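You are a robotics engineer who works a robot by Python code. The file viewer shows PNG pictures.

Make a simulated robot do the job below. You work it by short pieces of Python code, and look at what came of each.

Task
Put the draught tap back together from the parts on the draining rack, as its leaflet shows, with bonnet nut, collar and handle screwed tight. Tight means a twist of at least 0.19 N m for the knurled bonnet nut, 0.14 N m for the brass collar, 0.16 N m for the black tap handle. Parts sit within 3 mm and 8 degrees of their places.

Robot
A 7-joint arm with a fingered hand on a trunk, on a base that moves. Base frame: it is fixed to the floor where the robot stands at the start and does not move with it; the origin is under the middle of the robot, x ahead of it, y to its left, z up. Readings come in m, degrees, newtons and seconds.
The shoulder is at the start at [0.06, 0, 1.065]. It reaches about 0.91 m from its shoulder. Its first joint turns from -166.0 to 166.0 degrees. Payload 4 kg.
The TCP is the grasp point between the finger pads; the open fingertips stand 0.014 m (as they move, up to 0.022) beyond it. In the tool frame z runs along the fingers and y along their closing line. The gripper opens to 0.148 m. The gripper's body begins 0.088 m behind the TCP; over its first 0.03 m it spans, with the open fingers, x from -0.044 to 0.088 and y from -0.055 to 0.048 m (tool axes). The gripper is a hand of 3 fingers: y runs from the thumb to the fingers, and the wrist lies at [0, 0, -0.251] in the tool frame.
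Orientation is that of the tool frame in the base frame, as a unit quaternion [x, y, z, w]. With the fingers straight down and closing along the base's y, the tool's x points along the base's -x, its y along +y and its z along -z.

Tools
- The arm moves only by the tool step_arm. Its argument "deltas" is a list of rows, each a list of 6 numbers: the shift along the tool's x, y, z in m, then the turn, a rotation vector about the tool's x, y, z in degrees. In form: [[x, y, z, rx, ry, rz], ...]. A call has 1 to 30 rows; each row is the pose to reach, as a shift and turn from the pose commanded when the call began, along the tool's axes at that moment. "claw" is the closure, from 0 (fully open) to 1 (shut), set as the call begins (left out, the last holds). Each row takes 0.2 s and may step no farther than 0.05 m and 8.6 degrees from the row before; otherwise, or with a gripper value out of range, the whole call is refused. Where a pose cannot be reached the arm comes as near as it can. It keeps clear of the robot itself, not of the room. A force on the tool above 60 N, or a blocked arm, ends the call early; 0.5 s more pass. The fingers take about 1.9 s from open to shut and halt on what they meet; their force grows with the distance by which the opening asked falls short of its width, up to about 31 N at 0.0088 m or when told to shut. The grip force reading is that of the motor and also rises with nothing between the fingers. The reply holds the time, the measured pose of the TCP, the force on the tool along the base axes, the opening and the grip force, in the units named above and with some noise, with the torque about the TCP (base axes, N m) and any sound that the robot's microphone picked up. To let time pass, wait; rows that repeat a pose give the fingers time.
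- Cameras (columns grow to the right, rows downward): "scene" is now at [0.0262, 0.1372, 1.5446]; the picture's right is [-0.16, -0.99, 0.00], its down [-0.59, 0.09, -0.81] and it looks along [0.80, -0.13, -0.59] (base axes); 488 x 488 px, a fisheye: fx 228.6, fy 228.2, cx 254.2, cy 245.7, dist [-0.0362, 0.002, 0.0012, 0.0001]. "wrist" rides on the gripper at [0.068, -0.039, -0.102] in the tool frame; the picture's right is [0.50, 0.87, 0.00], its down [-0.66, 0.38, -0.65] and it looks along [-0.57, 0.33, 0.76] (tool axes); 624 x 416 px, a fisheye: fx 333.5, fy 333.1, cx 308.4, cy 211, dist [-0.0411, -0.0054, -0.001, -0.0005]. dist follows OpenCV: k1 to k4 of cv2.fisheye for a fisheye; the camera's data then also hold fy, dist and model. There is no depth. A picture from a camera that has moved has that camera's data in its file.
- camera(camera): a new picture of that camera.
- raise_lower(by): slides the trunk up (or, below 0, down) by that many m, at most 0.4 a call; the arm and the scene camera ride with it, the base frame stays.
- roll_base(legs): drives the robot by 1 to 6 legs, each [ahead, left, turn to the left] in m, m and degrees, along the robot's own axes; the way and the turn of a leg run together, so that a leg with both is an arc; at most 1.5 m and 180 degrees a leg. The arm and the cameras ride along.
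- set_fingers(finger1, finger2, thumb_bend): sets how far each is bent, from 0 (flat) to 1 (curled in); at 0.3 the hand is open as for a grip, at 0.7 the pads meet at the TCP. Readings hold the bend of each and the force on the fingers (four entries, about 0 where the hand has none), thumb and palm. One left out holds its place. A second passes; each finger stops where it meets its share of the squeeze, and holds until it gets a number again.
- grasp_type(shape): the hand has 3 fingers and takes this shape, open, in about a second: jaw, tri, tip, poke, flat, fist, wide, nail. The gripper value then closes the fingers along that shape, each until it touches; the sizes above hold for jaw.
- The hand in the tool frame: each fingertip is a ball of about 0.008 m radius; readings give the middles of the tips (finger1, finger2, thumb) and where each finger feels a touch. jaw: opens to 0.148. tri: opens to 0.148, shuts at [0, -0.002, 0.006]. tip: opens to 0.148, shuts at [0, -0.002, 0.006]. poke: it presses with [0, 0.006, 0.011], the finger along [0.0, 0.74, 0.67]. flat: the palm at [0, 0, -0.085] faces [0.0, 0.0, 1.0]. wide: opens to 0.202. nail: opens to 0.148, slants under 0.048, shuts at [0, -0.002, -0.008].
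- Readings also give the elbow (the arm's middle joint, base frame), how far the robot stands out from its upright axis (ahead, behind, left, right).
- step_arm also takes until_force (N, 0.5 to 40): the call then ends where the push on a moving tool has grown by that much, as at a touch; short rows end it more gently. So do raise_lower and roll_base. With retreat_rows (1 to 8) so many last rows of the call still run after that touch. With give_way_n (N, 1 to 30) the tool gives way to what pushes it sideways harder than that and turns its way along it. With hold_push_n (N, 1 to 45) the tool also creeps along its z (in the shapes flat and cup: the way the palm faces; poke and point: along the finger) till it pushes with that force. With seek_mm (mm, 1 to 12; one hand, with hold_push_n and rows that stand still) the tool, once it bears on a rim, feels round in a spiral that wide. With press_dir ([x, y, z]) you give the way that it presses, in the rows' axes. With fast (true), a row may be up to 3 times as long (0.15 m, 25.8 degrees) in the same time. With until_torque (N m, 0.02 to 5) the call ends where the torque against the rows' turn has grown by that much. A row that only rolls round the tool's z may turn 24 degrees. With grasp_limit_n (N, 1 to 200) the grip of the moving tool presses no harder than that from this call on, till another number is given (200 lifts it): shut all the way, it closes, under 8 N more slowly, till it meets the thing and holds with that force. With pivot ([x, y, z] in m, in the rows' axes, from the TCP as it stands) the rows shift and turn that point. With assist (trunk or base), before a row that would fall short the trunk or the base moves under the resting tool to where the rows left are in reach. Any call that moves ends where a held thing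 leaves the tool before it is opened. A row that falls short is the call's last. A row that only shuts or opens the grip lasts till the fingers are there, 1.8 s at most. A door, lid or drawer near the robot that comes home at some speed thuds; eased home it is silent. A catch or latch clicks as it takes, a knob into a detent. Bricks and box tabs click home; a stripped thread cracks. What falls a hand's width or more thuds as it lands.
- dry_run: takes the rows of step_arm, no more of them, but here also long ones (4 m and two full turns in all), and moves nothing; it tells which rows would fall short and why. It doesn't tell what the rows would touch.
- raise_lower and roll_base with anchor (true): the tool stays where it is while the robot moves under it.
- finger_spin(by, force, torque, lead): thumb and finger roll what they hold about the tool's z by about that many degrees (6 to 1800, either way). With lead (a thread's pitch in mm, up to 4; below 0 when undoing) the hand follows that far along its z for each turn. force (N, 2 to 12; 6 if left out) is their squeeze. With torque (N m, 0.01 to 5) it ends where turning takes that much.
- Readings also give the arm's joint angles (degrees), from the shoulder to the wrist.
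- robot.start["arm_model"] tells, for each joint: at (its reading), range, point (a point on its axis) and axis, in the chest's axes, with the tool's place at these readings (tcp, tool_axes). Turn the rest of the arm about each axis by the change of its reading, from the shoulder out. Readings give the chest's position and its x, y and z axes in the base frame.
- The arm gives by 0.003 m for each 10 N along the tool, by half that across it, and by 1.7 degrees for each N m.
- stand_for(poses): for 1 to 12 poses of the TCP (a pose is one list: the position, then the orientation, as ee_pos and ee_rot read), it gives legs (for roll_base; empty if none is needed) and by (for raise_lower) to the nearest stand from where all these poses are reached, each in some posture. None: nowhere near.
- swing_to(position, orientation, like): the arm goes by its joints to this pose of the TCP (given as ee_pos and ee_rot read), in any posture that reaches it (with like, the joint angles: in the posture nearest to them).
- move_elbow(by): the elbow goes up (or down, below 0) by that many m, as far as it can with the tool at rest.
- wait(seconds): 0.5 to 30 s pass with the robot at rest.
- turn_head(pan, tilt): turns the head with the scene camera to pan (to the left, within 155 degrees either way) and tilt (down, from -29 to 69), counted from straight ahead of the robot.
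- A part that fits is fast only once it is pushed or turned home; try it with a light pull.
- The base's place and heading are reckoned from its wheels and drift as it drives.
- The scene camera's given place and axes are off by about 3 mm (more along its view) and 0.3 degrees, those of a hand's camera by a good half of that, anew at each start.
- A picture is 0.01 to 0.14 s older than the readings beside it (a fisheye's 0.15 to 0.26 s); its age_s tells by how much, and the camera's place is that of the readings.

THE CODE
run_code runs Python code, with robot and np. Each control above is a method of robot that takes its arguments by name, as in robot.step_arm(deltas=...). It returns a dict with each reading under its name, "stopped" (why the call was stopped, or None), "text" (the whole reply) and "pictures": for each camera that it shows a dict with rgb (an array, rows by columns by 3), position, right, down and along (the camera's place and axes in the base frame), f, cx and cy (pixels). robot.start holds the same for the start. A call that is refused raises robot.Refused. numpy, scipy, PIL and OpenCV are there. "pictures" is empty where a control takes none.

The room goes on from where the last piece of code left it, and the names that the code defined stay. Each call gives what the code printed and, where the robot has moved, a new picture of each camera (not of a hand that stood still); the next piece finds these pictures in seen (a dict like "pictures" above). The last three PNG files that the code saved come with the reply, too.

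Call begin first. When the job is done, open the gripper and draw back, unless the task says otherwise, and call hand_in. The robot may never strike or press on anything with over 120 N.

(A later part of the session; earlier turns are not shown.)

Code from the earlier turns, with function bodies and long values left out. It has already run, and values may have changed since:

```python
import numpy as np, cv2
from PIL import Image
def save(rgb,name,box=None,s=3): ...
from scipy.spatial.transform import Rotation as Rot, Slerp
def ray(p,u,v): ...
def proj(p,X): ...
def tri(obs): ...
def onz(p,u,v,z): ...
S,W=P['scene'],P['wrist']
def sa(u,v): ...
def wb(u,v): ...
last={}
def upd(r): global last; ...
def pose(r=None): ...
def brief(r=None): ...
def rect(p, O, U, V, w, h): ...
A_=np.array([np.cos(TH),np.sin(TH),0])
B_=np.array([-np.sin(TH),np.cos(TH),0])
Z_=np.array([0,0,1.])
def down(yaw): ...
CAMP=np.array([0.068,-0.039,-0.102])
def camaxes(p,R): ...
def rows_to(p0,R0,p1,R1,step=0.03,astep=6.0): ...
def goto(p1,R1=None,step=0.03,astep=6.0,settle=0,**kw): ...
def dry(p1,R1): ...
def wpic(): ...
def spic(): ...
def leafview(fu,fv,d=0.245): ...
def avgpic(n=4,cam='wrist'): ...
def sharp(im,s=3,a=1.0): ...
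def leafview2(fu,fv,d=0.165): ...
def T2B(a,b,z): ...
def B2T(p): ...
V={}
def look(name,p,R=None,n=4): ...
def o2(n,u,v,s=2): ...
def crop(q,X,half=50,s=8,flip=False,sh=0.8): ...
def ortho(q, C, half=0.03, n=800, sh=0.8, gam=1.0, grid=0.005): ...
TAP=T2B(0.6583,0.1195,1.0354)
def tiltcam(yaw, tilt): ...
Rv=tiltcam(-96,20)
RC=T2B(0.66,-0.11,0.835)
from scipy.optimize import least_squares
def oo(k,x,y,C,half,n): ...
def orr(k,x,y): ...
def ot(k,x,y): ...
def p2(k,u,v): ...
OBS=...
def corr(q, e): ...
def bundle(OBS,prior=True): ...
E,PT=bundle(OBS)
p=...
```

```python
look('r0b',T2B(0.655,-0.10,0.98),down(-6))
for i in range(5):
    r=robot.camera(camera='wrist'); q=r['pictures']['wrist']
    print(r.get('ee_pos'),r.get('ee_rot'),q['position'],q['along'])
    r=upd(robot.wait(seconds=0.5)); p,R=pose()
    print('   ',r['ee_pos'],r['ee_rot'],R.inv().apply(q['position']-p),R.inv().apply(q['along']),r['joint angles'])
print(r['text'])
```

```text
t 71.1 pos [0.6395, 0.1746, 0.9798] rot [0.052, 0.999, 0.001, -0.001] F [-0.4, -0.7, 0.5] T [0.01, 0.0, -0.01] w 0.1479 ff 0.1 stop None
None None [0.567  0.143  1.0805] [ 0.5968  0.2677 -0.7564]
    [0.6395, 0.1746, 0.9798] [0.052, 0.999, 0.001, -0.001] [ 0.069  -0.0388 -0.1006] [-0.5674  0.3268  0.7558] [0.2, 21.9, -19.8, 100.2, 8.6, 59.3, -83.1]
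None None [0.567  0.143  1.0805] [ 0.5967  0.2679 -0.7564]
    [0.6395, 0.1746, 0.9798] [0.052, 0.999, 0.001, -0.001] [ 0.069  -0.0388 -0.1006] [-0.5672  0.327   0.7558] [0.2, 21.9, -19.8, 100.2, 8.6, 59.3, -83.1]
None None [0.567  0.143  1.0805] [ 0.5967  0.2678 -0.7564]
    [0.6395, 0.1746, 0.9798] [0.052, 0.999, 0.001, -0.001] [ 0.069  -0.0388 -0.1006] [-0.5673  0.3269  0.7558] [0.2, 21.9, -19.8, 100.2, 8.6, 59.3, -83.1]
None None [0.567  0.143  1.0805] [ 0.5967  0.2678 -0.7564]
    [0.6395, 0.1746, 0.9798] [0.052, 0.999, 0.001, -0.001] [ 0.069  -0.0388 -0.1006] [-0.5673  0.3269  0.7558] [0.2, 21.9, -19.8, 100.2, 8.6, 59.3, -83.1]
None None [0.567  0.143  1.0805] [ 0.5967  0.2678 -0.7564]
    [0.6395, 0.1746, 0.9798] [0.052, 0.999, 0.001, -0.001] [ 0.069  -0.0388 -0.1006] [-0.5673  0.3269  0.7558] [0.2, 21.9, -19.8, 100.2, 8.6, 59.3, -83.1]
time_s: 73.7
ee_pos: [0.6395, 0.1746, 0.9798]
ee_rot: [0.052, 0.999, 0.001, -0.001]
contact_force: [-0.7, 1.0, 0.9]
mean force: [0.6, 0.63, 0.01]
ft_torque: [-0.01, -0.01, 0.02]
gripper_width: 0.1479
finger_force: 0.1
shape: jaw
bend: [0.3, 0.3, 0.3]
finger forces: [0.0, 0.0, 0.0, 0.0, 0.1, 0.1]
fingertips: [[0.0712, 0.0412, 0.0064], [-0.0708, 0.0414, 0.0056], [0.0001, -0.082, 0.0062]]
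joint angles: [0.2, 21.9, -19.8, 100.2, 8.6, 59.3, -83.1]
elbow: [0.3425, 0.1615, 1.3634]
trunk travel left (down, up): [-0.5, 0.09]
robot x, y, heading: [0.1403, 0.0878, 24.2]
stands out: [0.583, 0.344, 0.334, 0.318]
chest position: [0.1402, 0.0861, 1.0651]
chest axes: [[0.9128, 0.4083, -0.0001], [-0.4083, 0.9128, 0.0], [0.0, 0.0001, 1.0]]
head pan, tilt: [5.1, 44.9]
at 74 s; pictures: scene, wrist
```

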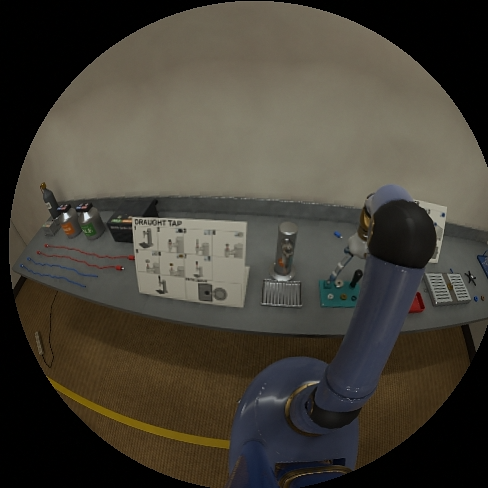

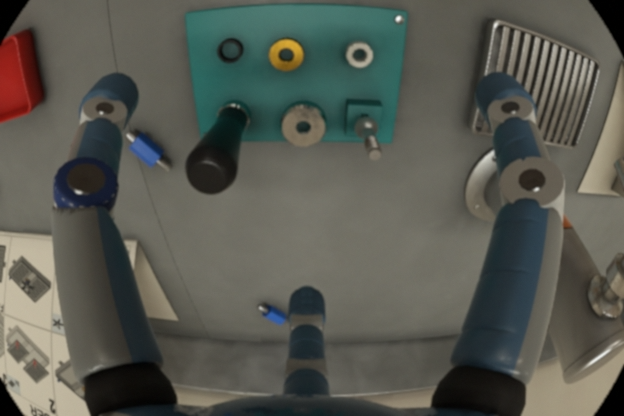

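```python
Vs=dict(V)
CAX0=np.mean([camaxes(q,q['pose'][1]) for q in V.values()],0); U,_,Vt=np.linalg.svd(CAX0); CAX0=U@Vt
CP0=np.mean([q['pose'][1].inv().apply(q['position']-q['pose'][0]) for q in V.values()],0);print(CP0,CAX0)
def fromee(q):
    o=dict(q);p,R=q['pose'];o['position']=p+R.apply(CAMP);o['right'],o['down'],o['along']=R.apply(CAX0);return o
V={k:fromee(q) for k,q in Vs.items()}
E2,PT2=bundle(OBS)
V=Vs
```

```text
[ 0.0678 -0.039  -0.1022] [[ 0.4998  0.8662  0.0003]
 [-0.6554  0.3784 -0.6536]
 [-0.5662  0.3264  0.7568]]
e [-0.1159 -2.2066  1.7462] [-0.162   0.2583 -0.1019] rms 0.5921559484806497
white [ 0.6357 -0.0612  0.8323] [('r0', [-0.8, -0.5]), ('r180', [0.5, 0.8]), ('r90', [0.5, -0.5]), ('r270', [-0.7, 0.5]), ('1', [0.6, -0.0]), ('2', [0.1, -0.1])]
brass [ 0.6369 -0.1157  0.8309] [('r0', [-0.9, -0.6]), ('r180', [0.3, 0.6]), ('r90', [0.5, -0.7]), ('r270', [-0.7, 0.7]), ('1', [0.2, -0.2]), ('2', [-0.4, 0.0])]
nut [ 0.6972 -0.1031  0.8357] [('r0', [-1.0, -0.8]), ('r180', [0.4, 0.8]), ('r90', [0.6, -0.6]), ('r270', [-0.6, 0.6]), ('1', [0.5, 0.2]), ('2', [0.3, 0.4])]
lever [ 0.6903 -0.0543  0.8899] [('r0', [-0.3, -0.4]), ('r180', [0.7, 1.1]), ('r90', [1.4, -0.0]), ('1', [1.1, -0.0]), ('2', [0.5, -0.3])]
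black [ 0.6322 -0.1585  0.8273] [('r0', [-0.6, -0.1]), ('r180', [-0.1, 0.6]), ('r90', [0.8, -0.5]), ('1', [0.3, -0.0]), ('2', [-0.1, -0.1])]
FR [ 0.5971 -0.1944  0.8216] [('r0', [-0.7, -0.5]), ('r180', [-0.9, 0.3]), ('r90', [1.1, -0.9]), ('1', [-0.3, 0.3]), ('2', [-1.4, -0.2])]
BL [ 0.7183 -0.0246  0.8215] [('r0', [-0.9, -0.6]), ('r180', [-0.1, 0.1]), ('r270', [-0.1, 0.5]), ('1', [0.2, 0.7]), ('2', [0.3, 0.0])]
tap [0.6587 0.1201 1.033 ] [('t1', [-0.3, -0.4]), ('t2', [0.8, 0.2]), ('t3', [-0.8, -0.4]), ('t4', [0.0, -0.3]), ('1', [0.0, 1.3]), ('2', [0.0, -0.7])]
at 74 s; pictures: none, as the robot has not moved
```

```python
goto(T2B(0.62,-0.10,1.02))
def claw(c,n=1,**kw):
    return upd(robot.step_arm(deltas=[[0,0,0,0,0,0]]*n,claw=float(c),**kw))
TAB={}
ims=[]
for sh in ['tip','nail']:
    r=upd(robot.grasp_type(shape=sh)); print(sh,r['gripper_width'],r['fingertips'],r['bend'])
    for c in [0.5,0.65,0.75,0.85,0.95,1.0]:
        r=claw(c); r=upd(robot.wait(seconds=0.5)); print(c,r['gripper_width'],r['fingertips'],r['bend'],r['finger_force'])
        TAB[sh,c]=(r['gripper_width'],np.array(r['fingertips']))
        if c in (0.75,1.0): ims.append(wpic()['rgb'])
Image.fromarray(np.vstack([np.hstack(ims[:2]),np.hstack(ims[2:])])).save('a.png')
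```

```text
tip 0.1479 [[0.0712, 0.0412, 0.0064], [-0.0708, 0.0414, 0.0056], [0.0001, -0.082, 0.0062]] [0.3, 0.3, 0.3]
0.5 0.0736 [[0.0387, 0.0216, 0.0063], [-0.039, 0.0218, 0.006], [-0.0004, -0.0453, 0.0061]] [0.5, 0.5, 0.5] 0.1
0.65 0.0528 [[0.029, 0.0168, 0.006], [-0.0283, 0.0174, 0.0058], [0.0001, -0.0342, 0.0061]] [0.56, 0.56, 0.56] 0.1
0.75 0.0356 [[0.0218, 0.0129, 0.0059], [-0.0223, 0.0123, 0.0061], [-0.0005, -0.0259, 0.0046]] [0.6, 0.6, 0.6] 0.1
0.85 0.0234 [[0.0158, 0.01, 0.0067], [-0.017, 0.0089, 0.0063], [0.0002, -0.0193, 0.0061]] [0.64, 0.64, 0.63] 0.0
0.95 0.0073 [[0.0104, 0.0051, 0.0061], [-0.0103, 0.0055, 0.0045], [0.0001, -0.0125, 0.0057]] [0.68, 0.68, 0.68] 0.1
1.0 0.0 [[0.0058, 0.003, 0.0057], [-0.0053, 0.0034, 0.006], [-0.0005, -0.0049, 0.0046]] [0.71, 0.71, 0.7] 30.9
nail 0.1407 [[0.065, 0.0371, 0.0091], [-0.065, 0.0366, 0.0089], [-0.0005, -0.077, 0.0084]] [0.33, 0.34, 0.32]
0.5 0.0722 [[0.0387, 0.0228, 0.0063], [-0.0392, 0.0219, 0.0057], [-0.0002, -0.0454, 0.0058]] [0.5, 0.5, 0.5] 0.1
0.65 0.0515 [[0.0289, 0.0169, -0.0066], [-0.029, 0.0166, -0.0064], [-0.0005, -0.034, -0.0059]] [0.59, 0.59, 0.48] 0.0
0.75 0.037 [[0.0221, 0.0125, -0.0084], [-0.0237, 0.0129, -0.0078], [-0.0002, -0.0266, -0.0081]] [0.65, 0.64, 0.53] 0.0
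0.85 0.0209 [[0.0163, 0.0088, -0.0079], [-0.0162, 0.0091, -0.0076], [-0.0005, -0.0185, -0.0075]] [0.7, 0.7, 0.57] 0.0
0.95 0.0078 [[0.0093, 0.0057, -0.0083], [-0.0097, 0.0062, -0.0076], [-0.0006, -0.0123, -0.0084]] [0.73, 0.73, 0.61] 0.1
1.0 0.0003 [[0.0042, 0.0038, -0.0099], [-0.0057, 0.0034, -0.0094], [-0.0001, -0.0048, -0.0087]] [0.75, 0.75, 0.84] 30.8
at 98 s; pictures: scene, wrist, a.png
```

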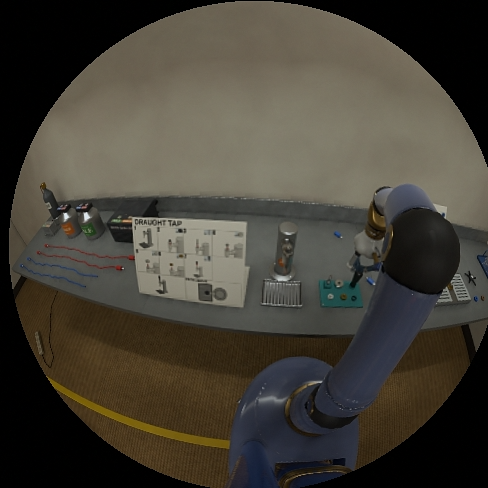

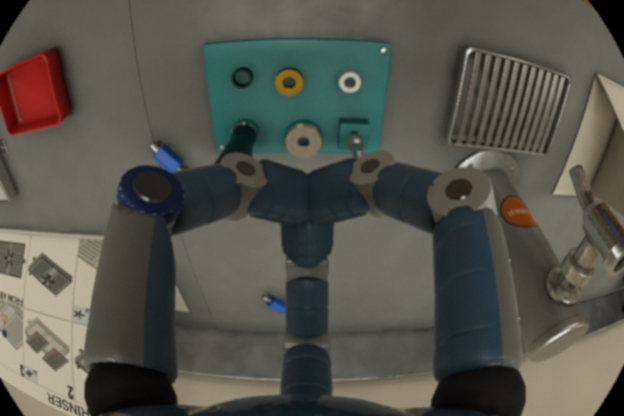

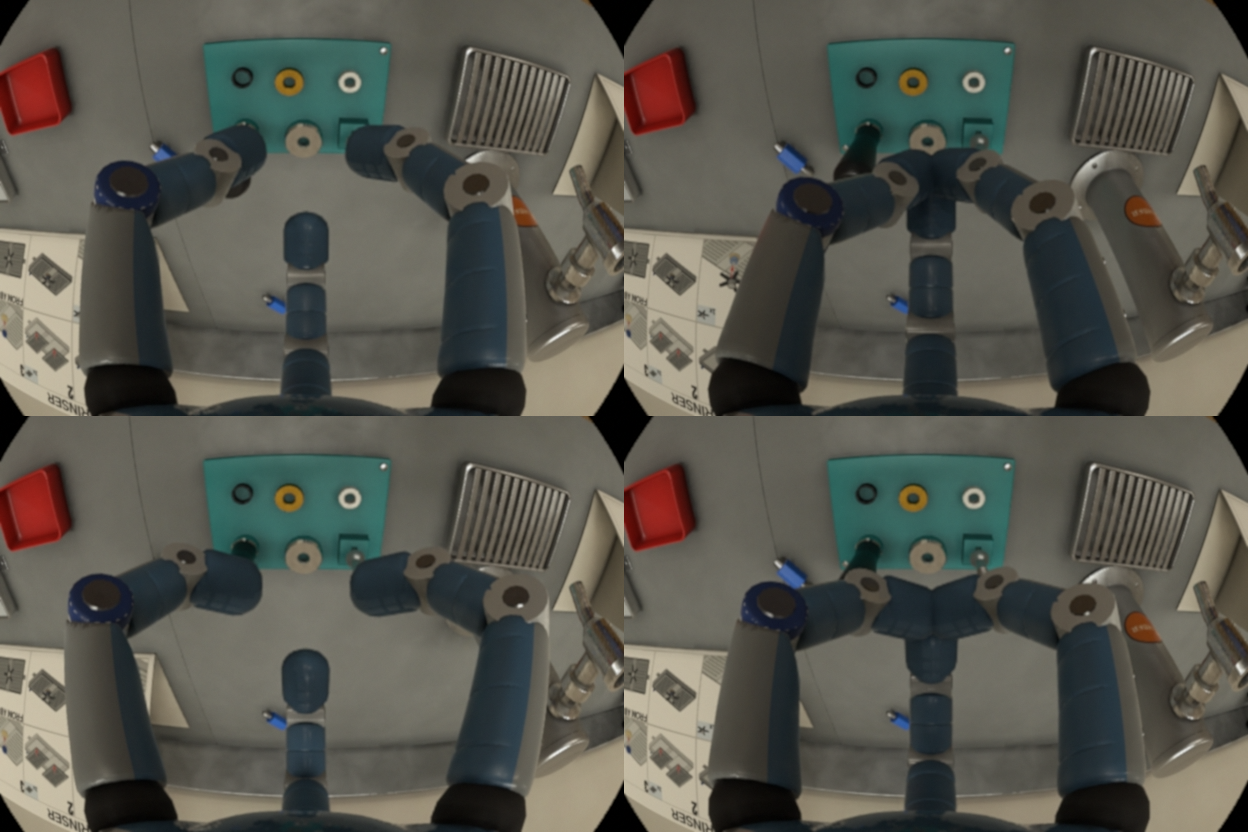

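```python
claw(0.0); upd(robot.grasp_type(shape='tip'))
Rv=tiltcam(-6,-25)
cam=T2B(0.44,-0.105,0.95)
p=cam-Rv.apply(CAMP); print(B2T(p),[B2T(p+Rv.apply(t)) for t in last['fingertips']], B2T(p+Rv.apply([0,0,-0.251])))
print(dry(p,Rv))
```

```text
[ 0.5542 -0.1052  0.8907] [array([ 0.5194, -0.0339,  0.8678]), array([ 0.6305, -0.1051,  0.9193]), array([ 0.5196, -0.1764,  0.8686])] [ 0.4481 -0.1053  1.1182]
every row is in reach
fingertips at the last pose, as now bent (base frame): [[0.489, 0.18, 0.867], [0.62, 0.161, 0.919], [0.547, 0.051, 0.867]]
at 101 s; pictures: scene, wrist
```

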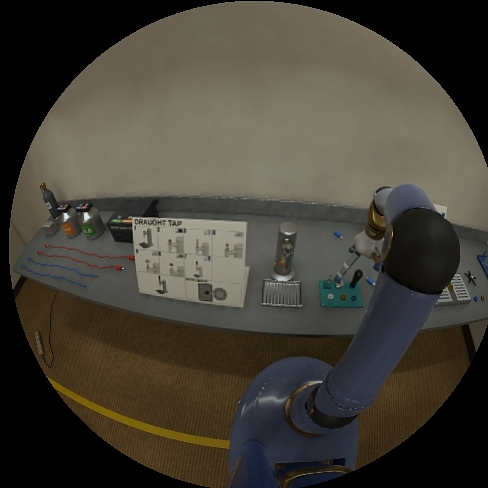

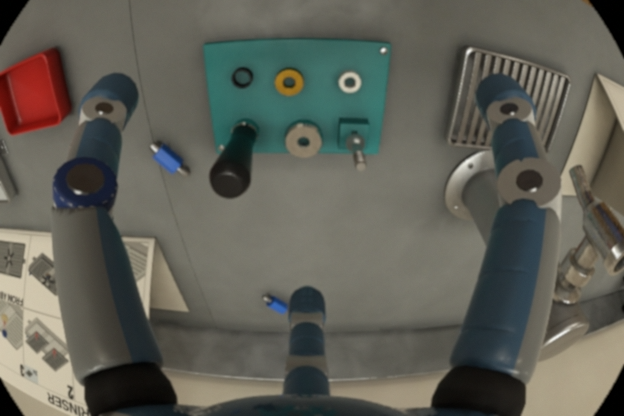

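```python
goto(T2B(0.555,-0.105,0.98),Rv)
look('s1',T2B(0.565,-0.105,0.885),Rv,n=8)
def side(q,C,hw=0.09,hh=0.06,ppm=9000,U=None,sh=0.8,gam=1.0,grid=0.01):
    # vertical plane through C, image right = U, up = z
    U=-B_ if U is None else U
    w=int(2*hw*ppm);h=int(2*hh*ppm)
    im=rect(q,C-hw*U+hh*Z_,2*hw*U,-2*hh*Z_,w,h)
    if sh: im=sharp(im,ppm*0.0006,sh)
    if gam!=1: im=(255*(im/255.)**gam).astype(np.uint8)
    im=im.copy()
    if grid:
        for i in range(-int(hw/grid),int(hw/grid)+1):
            for j in range(-int(hh/grid),int(hh/grid)+1):
                cv2.circle(im,(int(round(w/2+i*grid*ppm)),int(round(h/2+j*grid*ppm))),3 if i==j==0 else 1,(255,0,0) if i*j==0 else (255,255,0),-1)
    return im
q=corr(V['s1'],E)
Image.fromarray(side(q,T2B(0.69,-0.11,0.87),0.085,0.06,gam=0.8)).save('a.png')
Image.fromarray(side(q,T2B(0.634,-0.11,0.83),0.07,0.02,ppm=13000,gam=0.8,grid=0.005)).save('b.png')
```

```text
t 103.8 pos [0.5576, 0.1372, 0.884] rot [0.048, 0.975, 0.101, 0.192] F [0.1, 0.4, -0.6] T [0.0, -0.02, -0.03] w 0.1479 ff 0.2 stop None
at 104 s; pictures: scene, wrist, a.png, b.png
```

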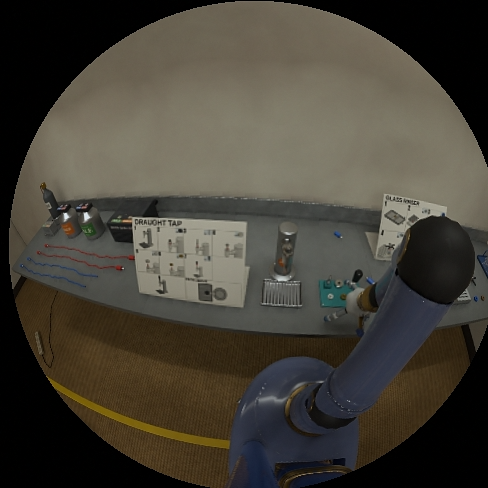

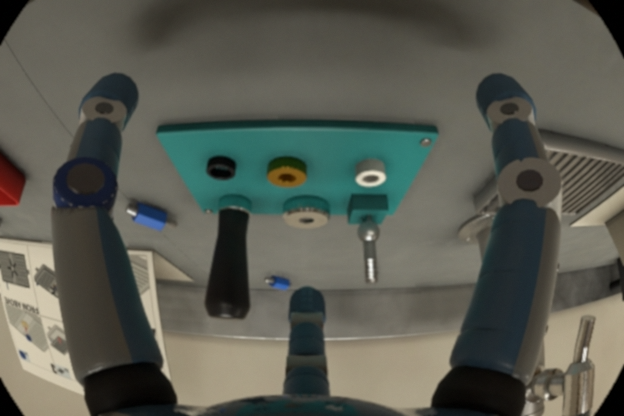

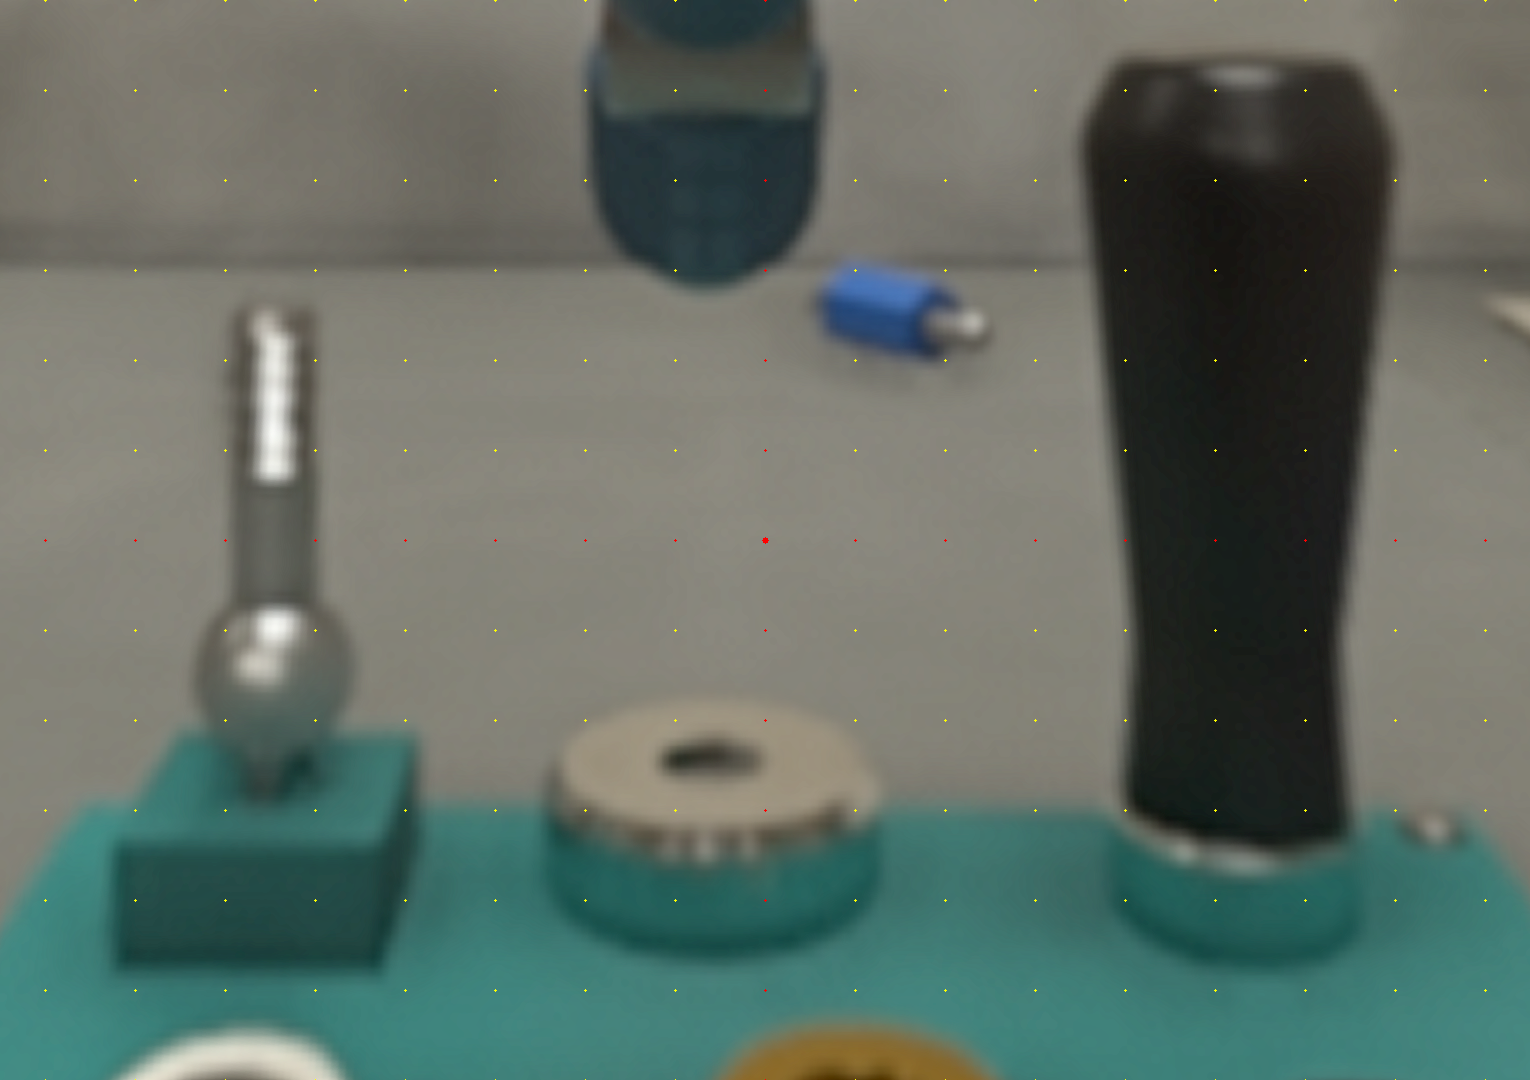

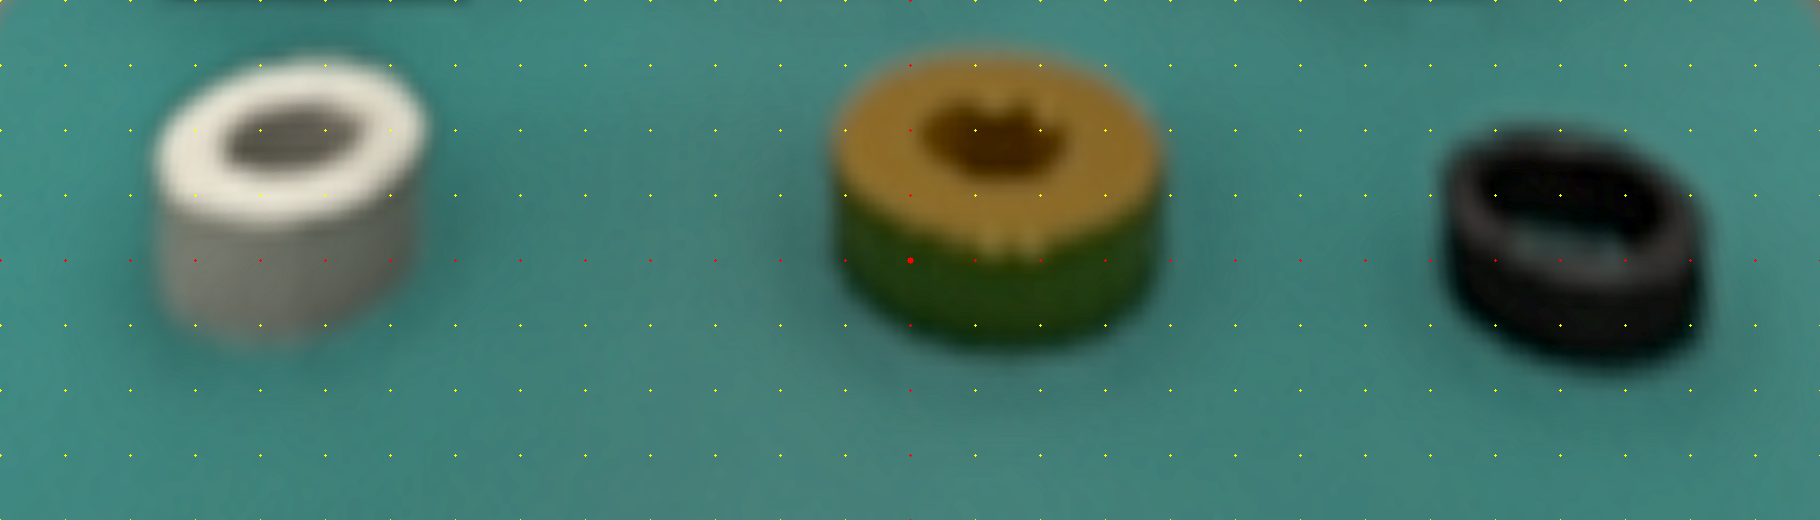

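```python
goto(T2B(0.555,-0.105,0.98),Rv)
goto(T2B(0.555,-0.105,0.97),down(-6))
ims=[];FP={}
for sh in ['tip','nail']:
    upd(robot.grasp_type(shape=sh)); claw(0.8); upd(robot.wait(seconds=1))
    q=avgpic(6);q['pose']=pose();q['tips']=np.array(last['fingertips']);FP[sh]=q
    print(last['gripper_width'],last['fingertips'])
    p,R=pose()
    im=cv2.resize(q['rgb'][100:320,190:430],None,fx=4,fy=4,interpolation=cv2.INTER_CUBIC)
    im=(255*(sharp(im,5,0.8)/255.)**0.65).astype(np.uint8)
    qc=corr(q,E)
    for t in q['tips']:
        c=p+R.apply(t); u,v=proj(qc,c); rad=0.008/np.linalg.norm(c-qc['position'])*333.5
        cv2.circle(im,(int((u-190+.5)*4),int((v-100+.5)*4)),int(rad*4),(255,0,0),1)
    ims.append(im)
Image.fromarray(np.hstack(ims)).save('a.png')
```

```text
0.0288 [[0.0194, 0.0114, 0.0055], [-0.0193, 0.0108, 0.0063], [-0.0001, -0.022, 0.0061]]
0.03 [[0.0204, 0.0109, -0.0076], [-0.0202, 0.0106, -0.0077], [-0.0003, -0.0229, -0.008]]
at 116 s; pictures: scene, wrist, a.png
```

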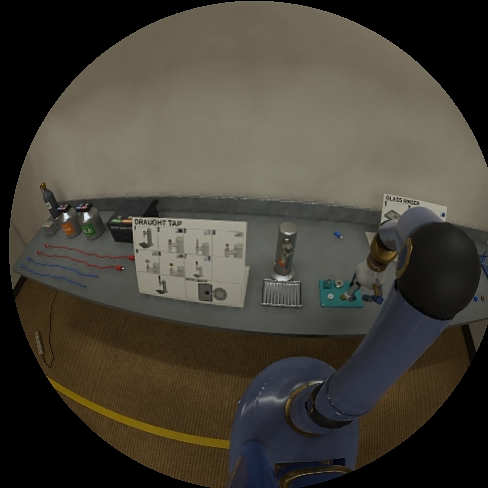

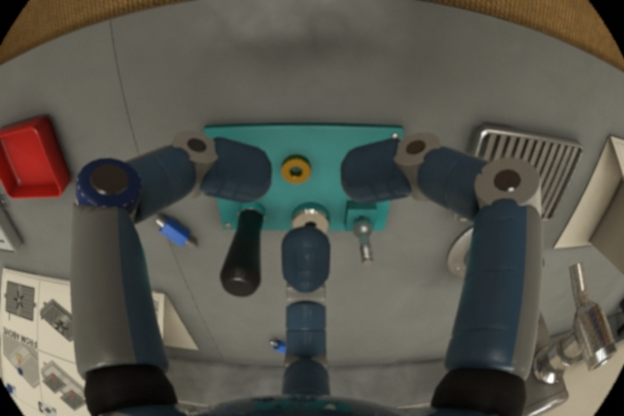

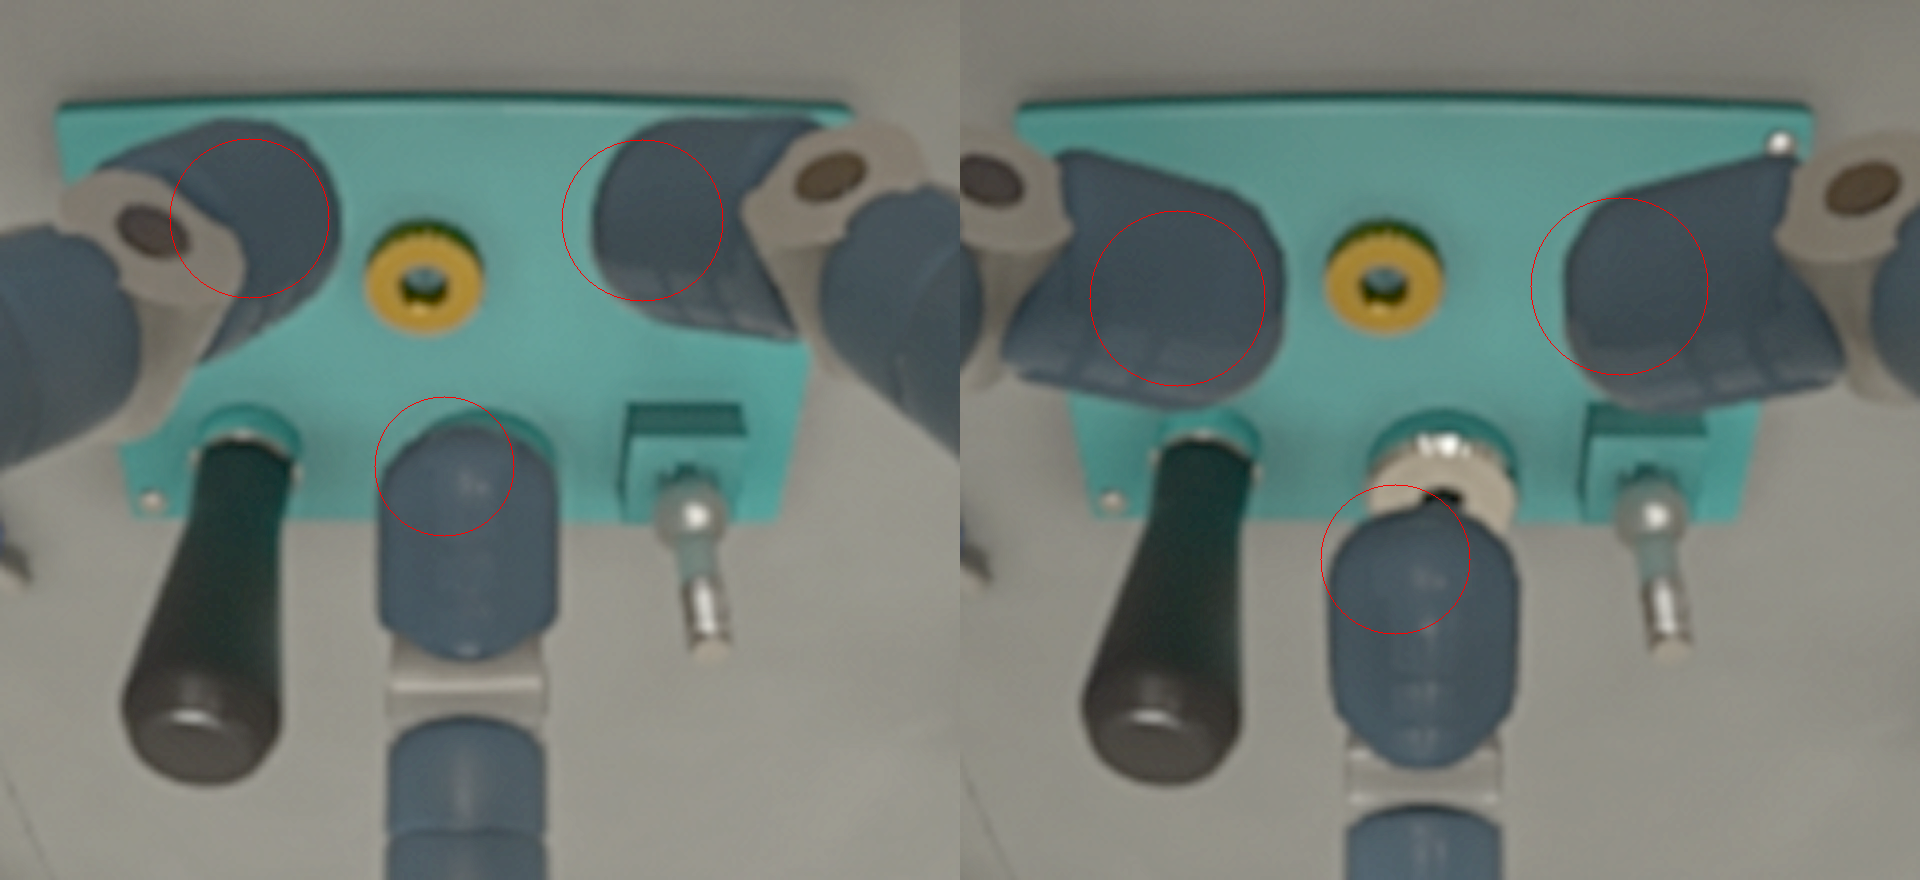

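```python
upd(robot.grasp_type(shape='tip')); claw(0.3)
goto(T2B(0.636,-0.115,0.96),down(-6),settle=2)
def brasspx(q):
    im=q['rgb'].astype(float); s=np.clip(im[...,0]-im[...,2]-40,0,60)
    u,v=proj(q,PT['brass']); m=np.zeros(s.shape); m[max(0,int(v)-30):int(v)+30,int(u)-30:int(u)+30]=1; s*=m
    yy,xx=np.mgrid[:s.shape[0],:s.shape[1]]
    return np.array([(s*xx).sum(),(s*yy).sum()])/s.sum()
def step(d,n=1,settle=2,**kw):
    d=np.r_[d,np.zeros(6-len(d))]
    rows=[list(map(float,d*(i+1)/n)) for i in range(n)]; rows+=[rows[-1]]*settle
    return upd(robot.step_arm(deltas=rows,**kw))
cum=np.zeros(3); p00,R00=pose()
for d in [[0,0,0],[.005,0,0],[-.005,0,0],[0,.001,0],[0,.001,0],[0,-.002,0],[0,0,-.03],[0,0,.03],[.03,0,0],[-.03,0,0],[0,0,0]]:
    step(d); upd(robot.wait(seconds=0.5)); q=avgpic(2); cum+=d
    p,R=pose(); uv=brasspx(q)
    qq=dict(q); qq['position']=CAMP; qq['right'],qq['down'],qq['along']=CAX0
    o,dd=ray(qq,*uv); X=o+dd*((0.96-0.835-cum[2])-o[2])/dd[2]
    print(cum*1000,'ee',np.round(R00.inv().apply(p-p00)*1000-cum*1000,1),'cam',np.round(R00.inv().apply(q['position']-p00)*1000-CAMP*1000-cum*1000,1),'img',np.round((X+cum)[:2]*1000,2),last['ee_rot'])
```

```text
[0. 0. 0.] ee [ 0.4 -0.1 -0.3] cam [ 1.1  2.  -0.6] img [-1.  -1.4] [0.05, 0.999, -0.001, -0.001]
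[5. 0. 0.] ee [ 0.   0.9 -1.2] cam [ 0.7  2.  -0.4] img [-0.98 -1.65] [0.05, 0.999, -0.001, -0.001]
[0. 0. 0.] ee [ 0.8 -0.5 -0.2] cam [ 0.3  1.8 -1. ] img [-1.14 -0.87] [0.05, 0.999, -0.001, -0.001]
[0. 1. 0.] ee [-0.1  1.2 -1.1] cam [-0.1  1.4 -0.8] img [-0.9  -1.41] [0.05, 0.999, -0.001, -0.001]
[0. 2. 0.] ee [-0.1  0.1 -1.1] cam [-0.1  0.4 -0.8] img [-0.96 -0.34] [0.05, 0.999, -0.001, -0.001]
[0. 0. 0.] ee [1.  0.2 0.1] cam [ 0.5  1.2 -0.1] img [-1.19 -0.85] [0.05, 0.999, -0.001, -0.001]
[  0.   0. -30.] ee [ 0.9  0.3 -0.4] cam [ 0.9  0.8 -0.4] img [-1.78 -0.48] [0.05, 0.999, -0.001, -0.001]
[0. 0. 0.] ee [-0.2 -0.6  0.7] cam [-0.1  0.2 -0.5] img [-1.19  0.39] [0.05, 0.999, -0.001, -0.001]
[30.  0.  0.] ee [-1.5  0.7  0.1] cam [ 0.2  0.1 -0.2] img [ 0.1  -2.02] [0.05, 0.999, -0.001, -0.001]
[0. 0. 0.] ee [-1.   0.5  1.3] cam [ 0.8  1.7 -0.1] img [-1.02 -0.77] [0.05, 0.999, -0.001, -0.001]
[0. 0. 0.] ee [-1.   0.5  1.2] cam [ 0.8  1.6 -0.2] img [-1.02 -0.78] [0.05, 0.999, -0.001, -0.001]
at 133 s; pictures: scene, wrist
```

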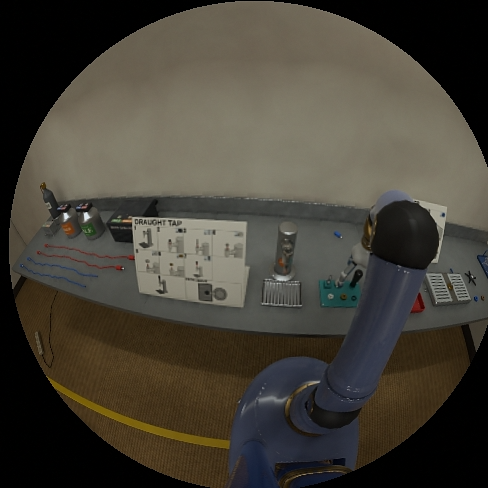

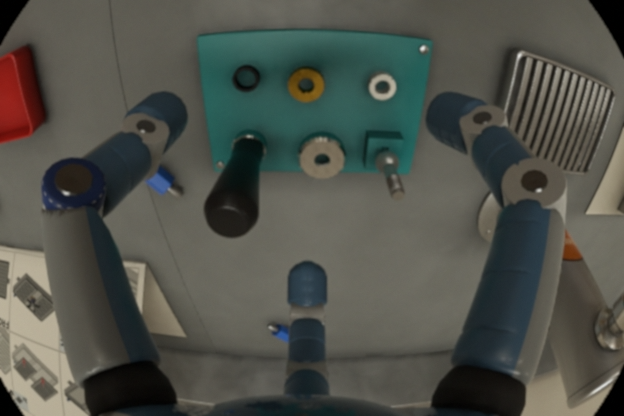

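```python
def edges_row(img,v,u0,u1,hw=2):
    im=img[v-hw:v+hw+1].astype(float).mean(0)
    g=im.sum(1); d=np.gradient(g)
    i=u0+np.argmin(d[u0:(u0+u1)//2]); j=(u0+u1)//2+np.argmax(d[(u0+u1)//2:u1])
    def sub(i):
        a,b,c=np.abs(d[i-1:i+2]); return i+0.5*(a-c)/(a-2*b+c)
    return sub(i),sub(j)
for nm,q,vs in [('open',V['r0b'],[305,310,340,350,380]),('tip',FP['tip'],[235,245,290,300,330,370]),('nail',FP['nail'],[255,265,320,340,380])]:
    print(nm,[(v,round(np.mean(edges_row(q['rgb'],v,270,345)),2)) for v in vs])
def camtool(E):
    q=dict(W); q['position']=CAMP.copy(); q['right'],q['down'],q['along']=CAX0
    return corr(q,E)
rad2=np.array([-np.cos(np.radians(30)),0.5,0])
for X in [rad2*0.082+[0,0,0.006],rad2*0.022+[0,0,0.006],rad2*0.06+[0,0,-0.04],np.array([0,0,0.006])]:
    print(proj(camtool(E),X),proj(camtool(0*E),X))
```

```text
open [(305, np.float64(306.5)), (310, np.float64(306.42)), (340, np.float64(306.18)), (350, np.float64(306.13)), (380, np.float64(305.76))]
tip [(235, np.float64(306.62)), (245, np.float64(306.54)), (290, np.float64(306.18)), (300, np.float64(306.12)), (330, np.float64(306.11)), (370, np.float64(305.91))]
nail [(255, np.float64(305.41)), (265, np.float64(305.37)), (320, np.float64(305.42)), (340, np.float64(299.32)), (380, np.float64(305.57))]
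[305.8209 296.7511] [308.1432 299.2903]
[305.0262 221.1037] [308.0311 223.1763]
[304.7627 352.1952] [308.0201 355.4767]
[304.6615 181.2179] [307.978  182.8661]
at 133 s; pictures: none, as the robot has not moved
```

```python
qs=corr(V['s1'],E)
def os_(x,y,C,hw,hh,ppm):
    X=C+((x+.5)/ppm-hw)*(-B_)+(hh-(y+.5)/ppm)*Z_
    u,v=proj(qs,X); return ('s1',u,v)
OBS['white'].append(os_(291,139,T2B(0.634,-0.11,0.83),0.07,0.02,13000))
OBS['brass'].append(os_(996,143,T2B(0.634,-0.11,0.83),0.07,0.02,13000))
OBS['black'].append(os_(1575,250,T2B(0.634,-0.11,0.83),0.07,0.02,13000))
OBS['nut'].append(os_(711,760,T2B(0.69,-0.11,0.87),0.085,0.06,9000))
SYM=[(rad2*0.082+[0,0,0.002],306.48),(rad2*0.022+[0,0,0.002],306.5),(rad2*0.06+[0,0,-0.04],306.05),(rad2*0.045+[0,0,-0.02],306.15)]
def bundle2(OBS,extra=None):
    names=list(OBS)
    x0=np.r_[np.zeros(6),np.concatenate([tri([(V[k],u,v) for k,u,v in OBS[n]])[0] for n in names])]
    def res(x):
        out=[]
        for i,n in enumerate(names):
            for k,u,v in OBS[n]:
                out+=list(proj(corr(V[k],x[:6]),x[6+3*i:9+3*i])-[u,v])
        out+=[6*(proj(camtool(x[:6]),X)[0]-u) for X,u in SYM]
        out+=list(x[:3]/0.0015*1)+list(x[3:6]/np.radians(0.17)*1)
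        if extra: out+=extra(x,names)
        return np.array(out)
    s=least_squares(res,x0,x_scale=1e-3)
    print('e',s.x[:3]*1000,np.degrees(s.x[3:6]),'rms',np.sqrt(np.mean(res(s.x)**2)))
    out={n:s.x[6+3*i:9+3*i] for i,n in enumerate(names)}
    for n in names: print(n,B2T(out[n]))
    return s.x[:6],out
E,PT=bundle2(OBS)
CT=camtool(E)
def campose(q):
    M=np.array([q['right'],q['down'],q['along']]).T
    U,_,Vt=np.linalg.svd(M@CAX0); R=Rot.from_matrix(U@Vt)
    return q['position']-R.apply(CAMP),R
def snap(n=3):
    upd(robot.wait(seconds=0.5))
    q=avgpic(n); q['pose']=pose(); q['tcp']=campose(q); q['tips']=np.array(last['fingertips']); return corr(q,E)
def tstr(q):
    p,R=q['tcp']; z=R.apply([0,0,1]); x=R.apply([-1,0,0])
    return 'tcp(T) %s tilt(a,b) %.2f %.2f yaw %.2f'%(B2T(p),np.degrees(z@A_),np.degrees(z@B_),np.degrees(np.arctan2(x[1],x[0])))
def fix(p1,R1,q=None,**kw):
    # small correction, by the camera's pose reading
    q=q or snap(1); p0,R0=q['tcp']
    rows=rows_to(p0,R0,np.array(p1,float),R1,0.01,4); rows+=[rows[-1]]
    return upd(robot.step_arm(deltas=[[float(x) for x in w] for w in rows],**kw))
claw(0.76)
YB=-66
BL_=PT['black'].copy()
goto(np.r_[BL_[:2],0.97],down(YB)); fix(np.r_[BL_[:2],0.96],down(YB))
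q=snap(); print(tstr(q)); print(last['gripper_width'],last['joint angles'])
Image.fromarray(ortho(q,np.r_[q['tcp'][0][:2],0.832],0.03)).save('a.png')
```

```text
e [ 0.4638  0.1992 -1.2799] [-0.1382  0.1247 -0.0789] rms 0.7262367167460428
white [ 0.6356 -0.0613  0.8378]
brass [ 0.6366 -0.1157  0.8368]
nut [ 0.6964 -0.103   0.8419]
lever [ 0.6899 -0.0542  0.8951]
black [ 0.6315 -0.159   0.8317]
FR [ 0.5967 -0.1937  0.8272]
BL [ 0.7173 -0.0246  0.8266]
tap [0.6584 0.1207 1.0372]
tcp(T) [ 0.6301 -0.1605  0.962 ] tilt(a,b) 0.34 0.12 yaw -66.26
0.0346 [-2.9, 25.2, -34.6, 102.5, 17.0, 57.2, -37.9]
at 139 s; pictures: scene, wrist, a.png
```

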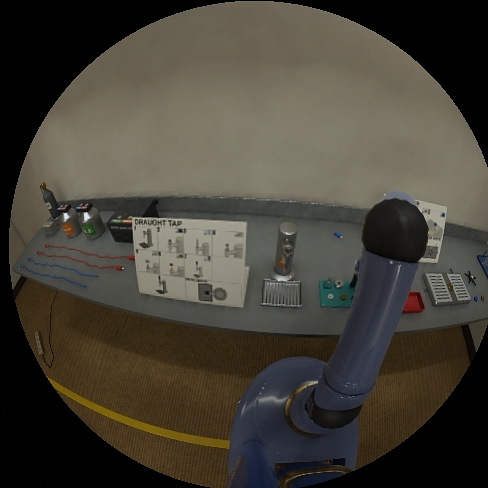

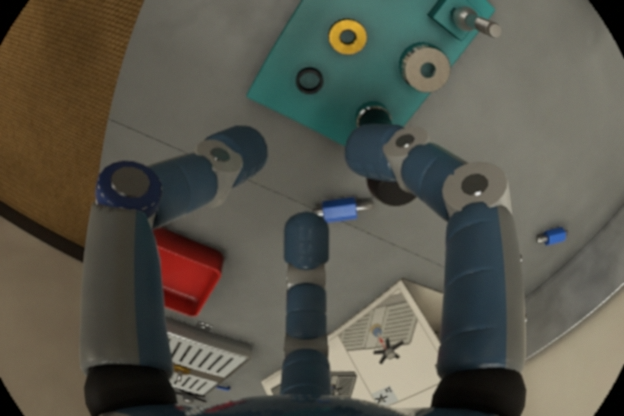

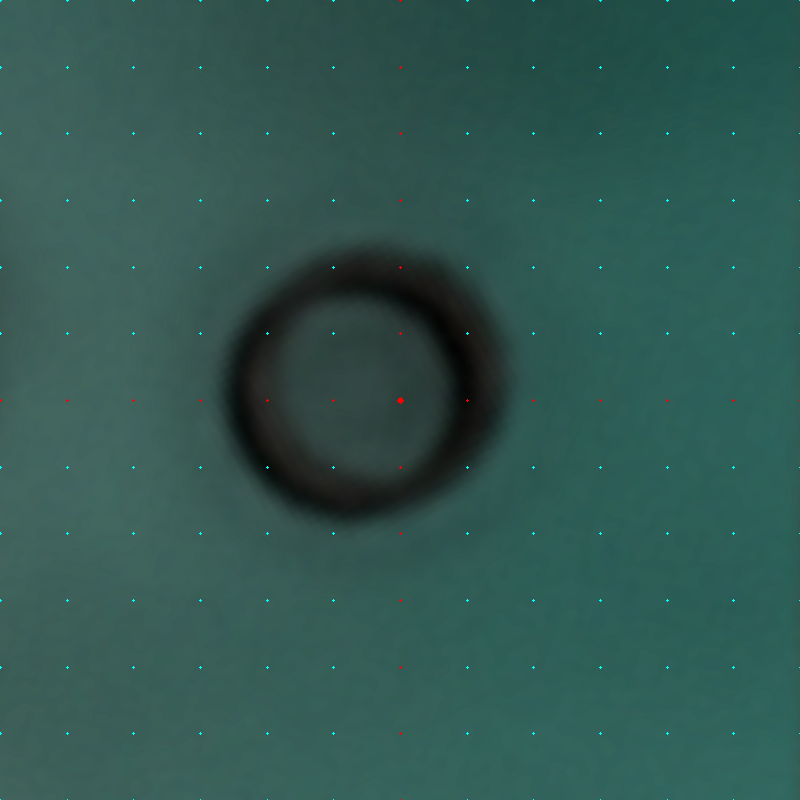

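```python
def wmove(dT,settle=1,step=0.01,rot=None,**kw):
    # shift given in table axes (a,b,z), relative to the commanded pose
    p0,R0=pose(); d=R0.inv().apply(T2B(*dT))
    rv=np.zeros(3) if rot is None else R0.inv().apply(T2B(*rot))
    n=int(max(1,np.ceil(np.linalg.norm(d)/step),np.ceil(np.linalg.norm(rv)/4)))
    rows=[[float(x) for x in np.r_[d,rv]*(i+1)/n] for i in range(n)]; rows+=[rows[-1]]*settle
    return upd(robot.step_arm(deltas=rows,**kw))
wmove([0.0013,0.0022,-0.05],until_force=4); brief()
q=snap(); print(tstr(q)); save(q['rgb'],'b.png',None,2)
wmove([0,0,-0.045],until_force=4); brief()
q=snap(); print(tstr(q))
Image.fromarray(ortho(q,np.r_[q['tcp'][0][:2],0.831],0.03)).save('a.png')
```

```text
t 141.2 pos [0.6403, 0.1127, 0.9101] rot [0.547, 0.837, 0.003, 0.001] F [1.5, -0.1, -0.1] T [-0.02, -0.02, 0.01] w 0.0346 ff 0.1 stop None
tcp(T) [ 0.6303 -0.1577  0.9093] tilt(a,b) 0.27 0.08 yaw -66.35
t 143.9 pos [0.6412, 0.113, 0.8661] rot [0.547, 0.837, 0.002, 0.0] F [0.9, -1.3, 0.1] T [-0.02, 0.0, 0.02] w 0.0346 ff 0.0 stop None
tcp(T) [ 0.6306 -0.1579  0.8663] tilt(a,b) 0.35 0.09 yaw -66.34
at 144 s; pictures: scene, wrist, b.png, a.png
```

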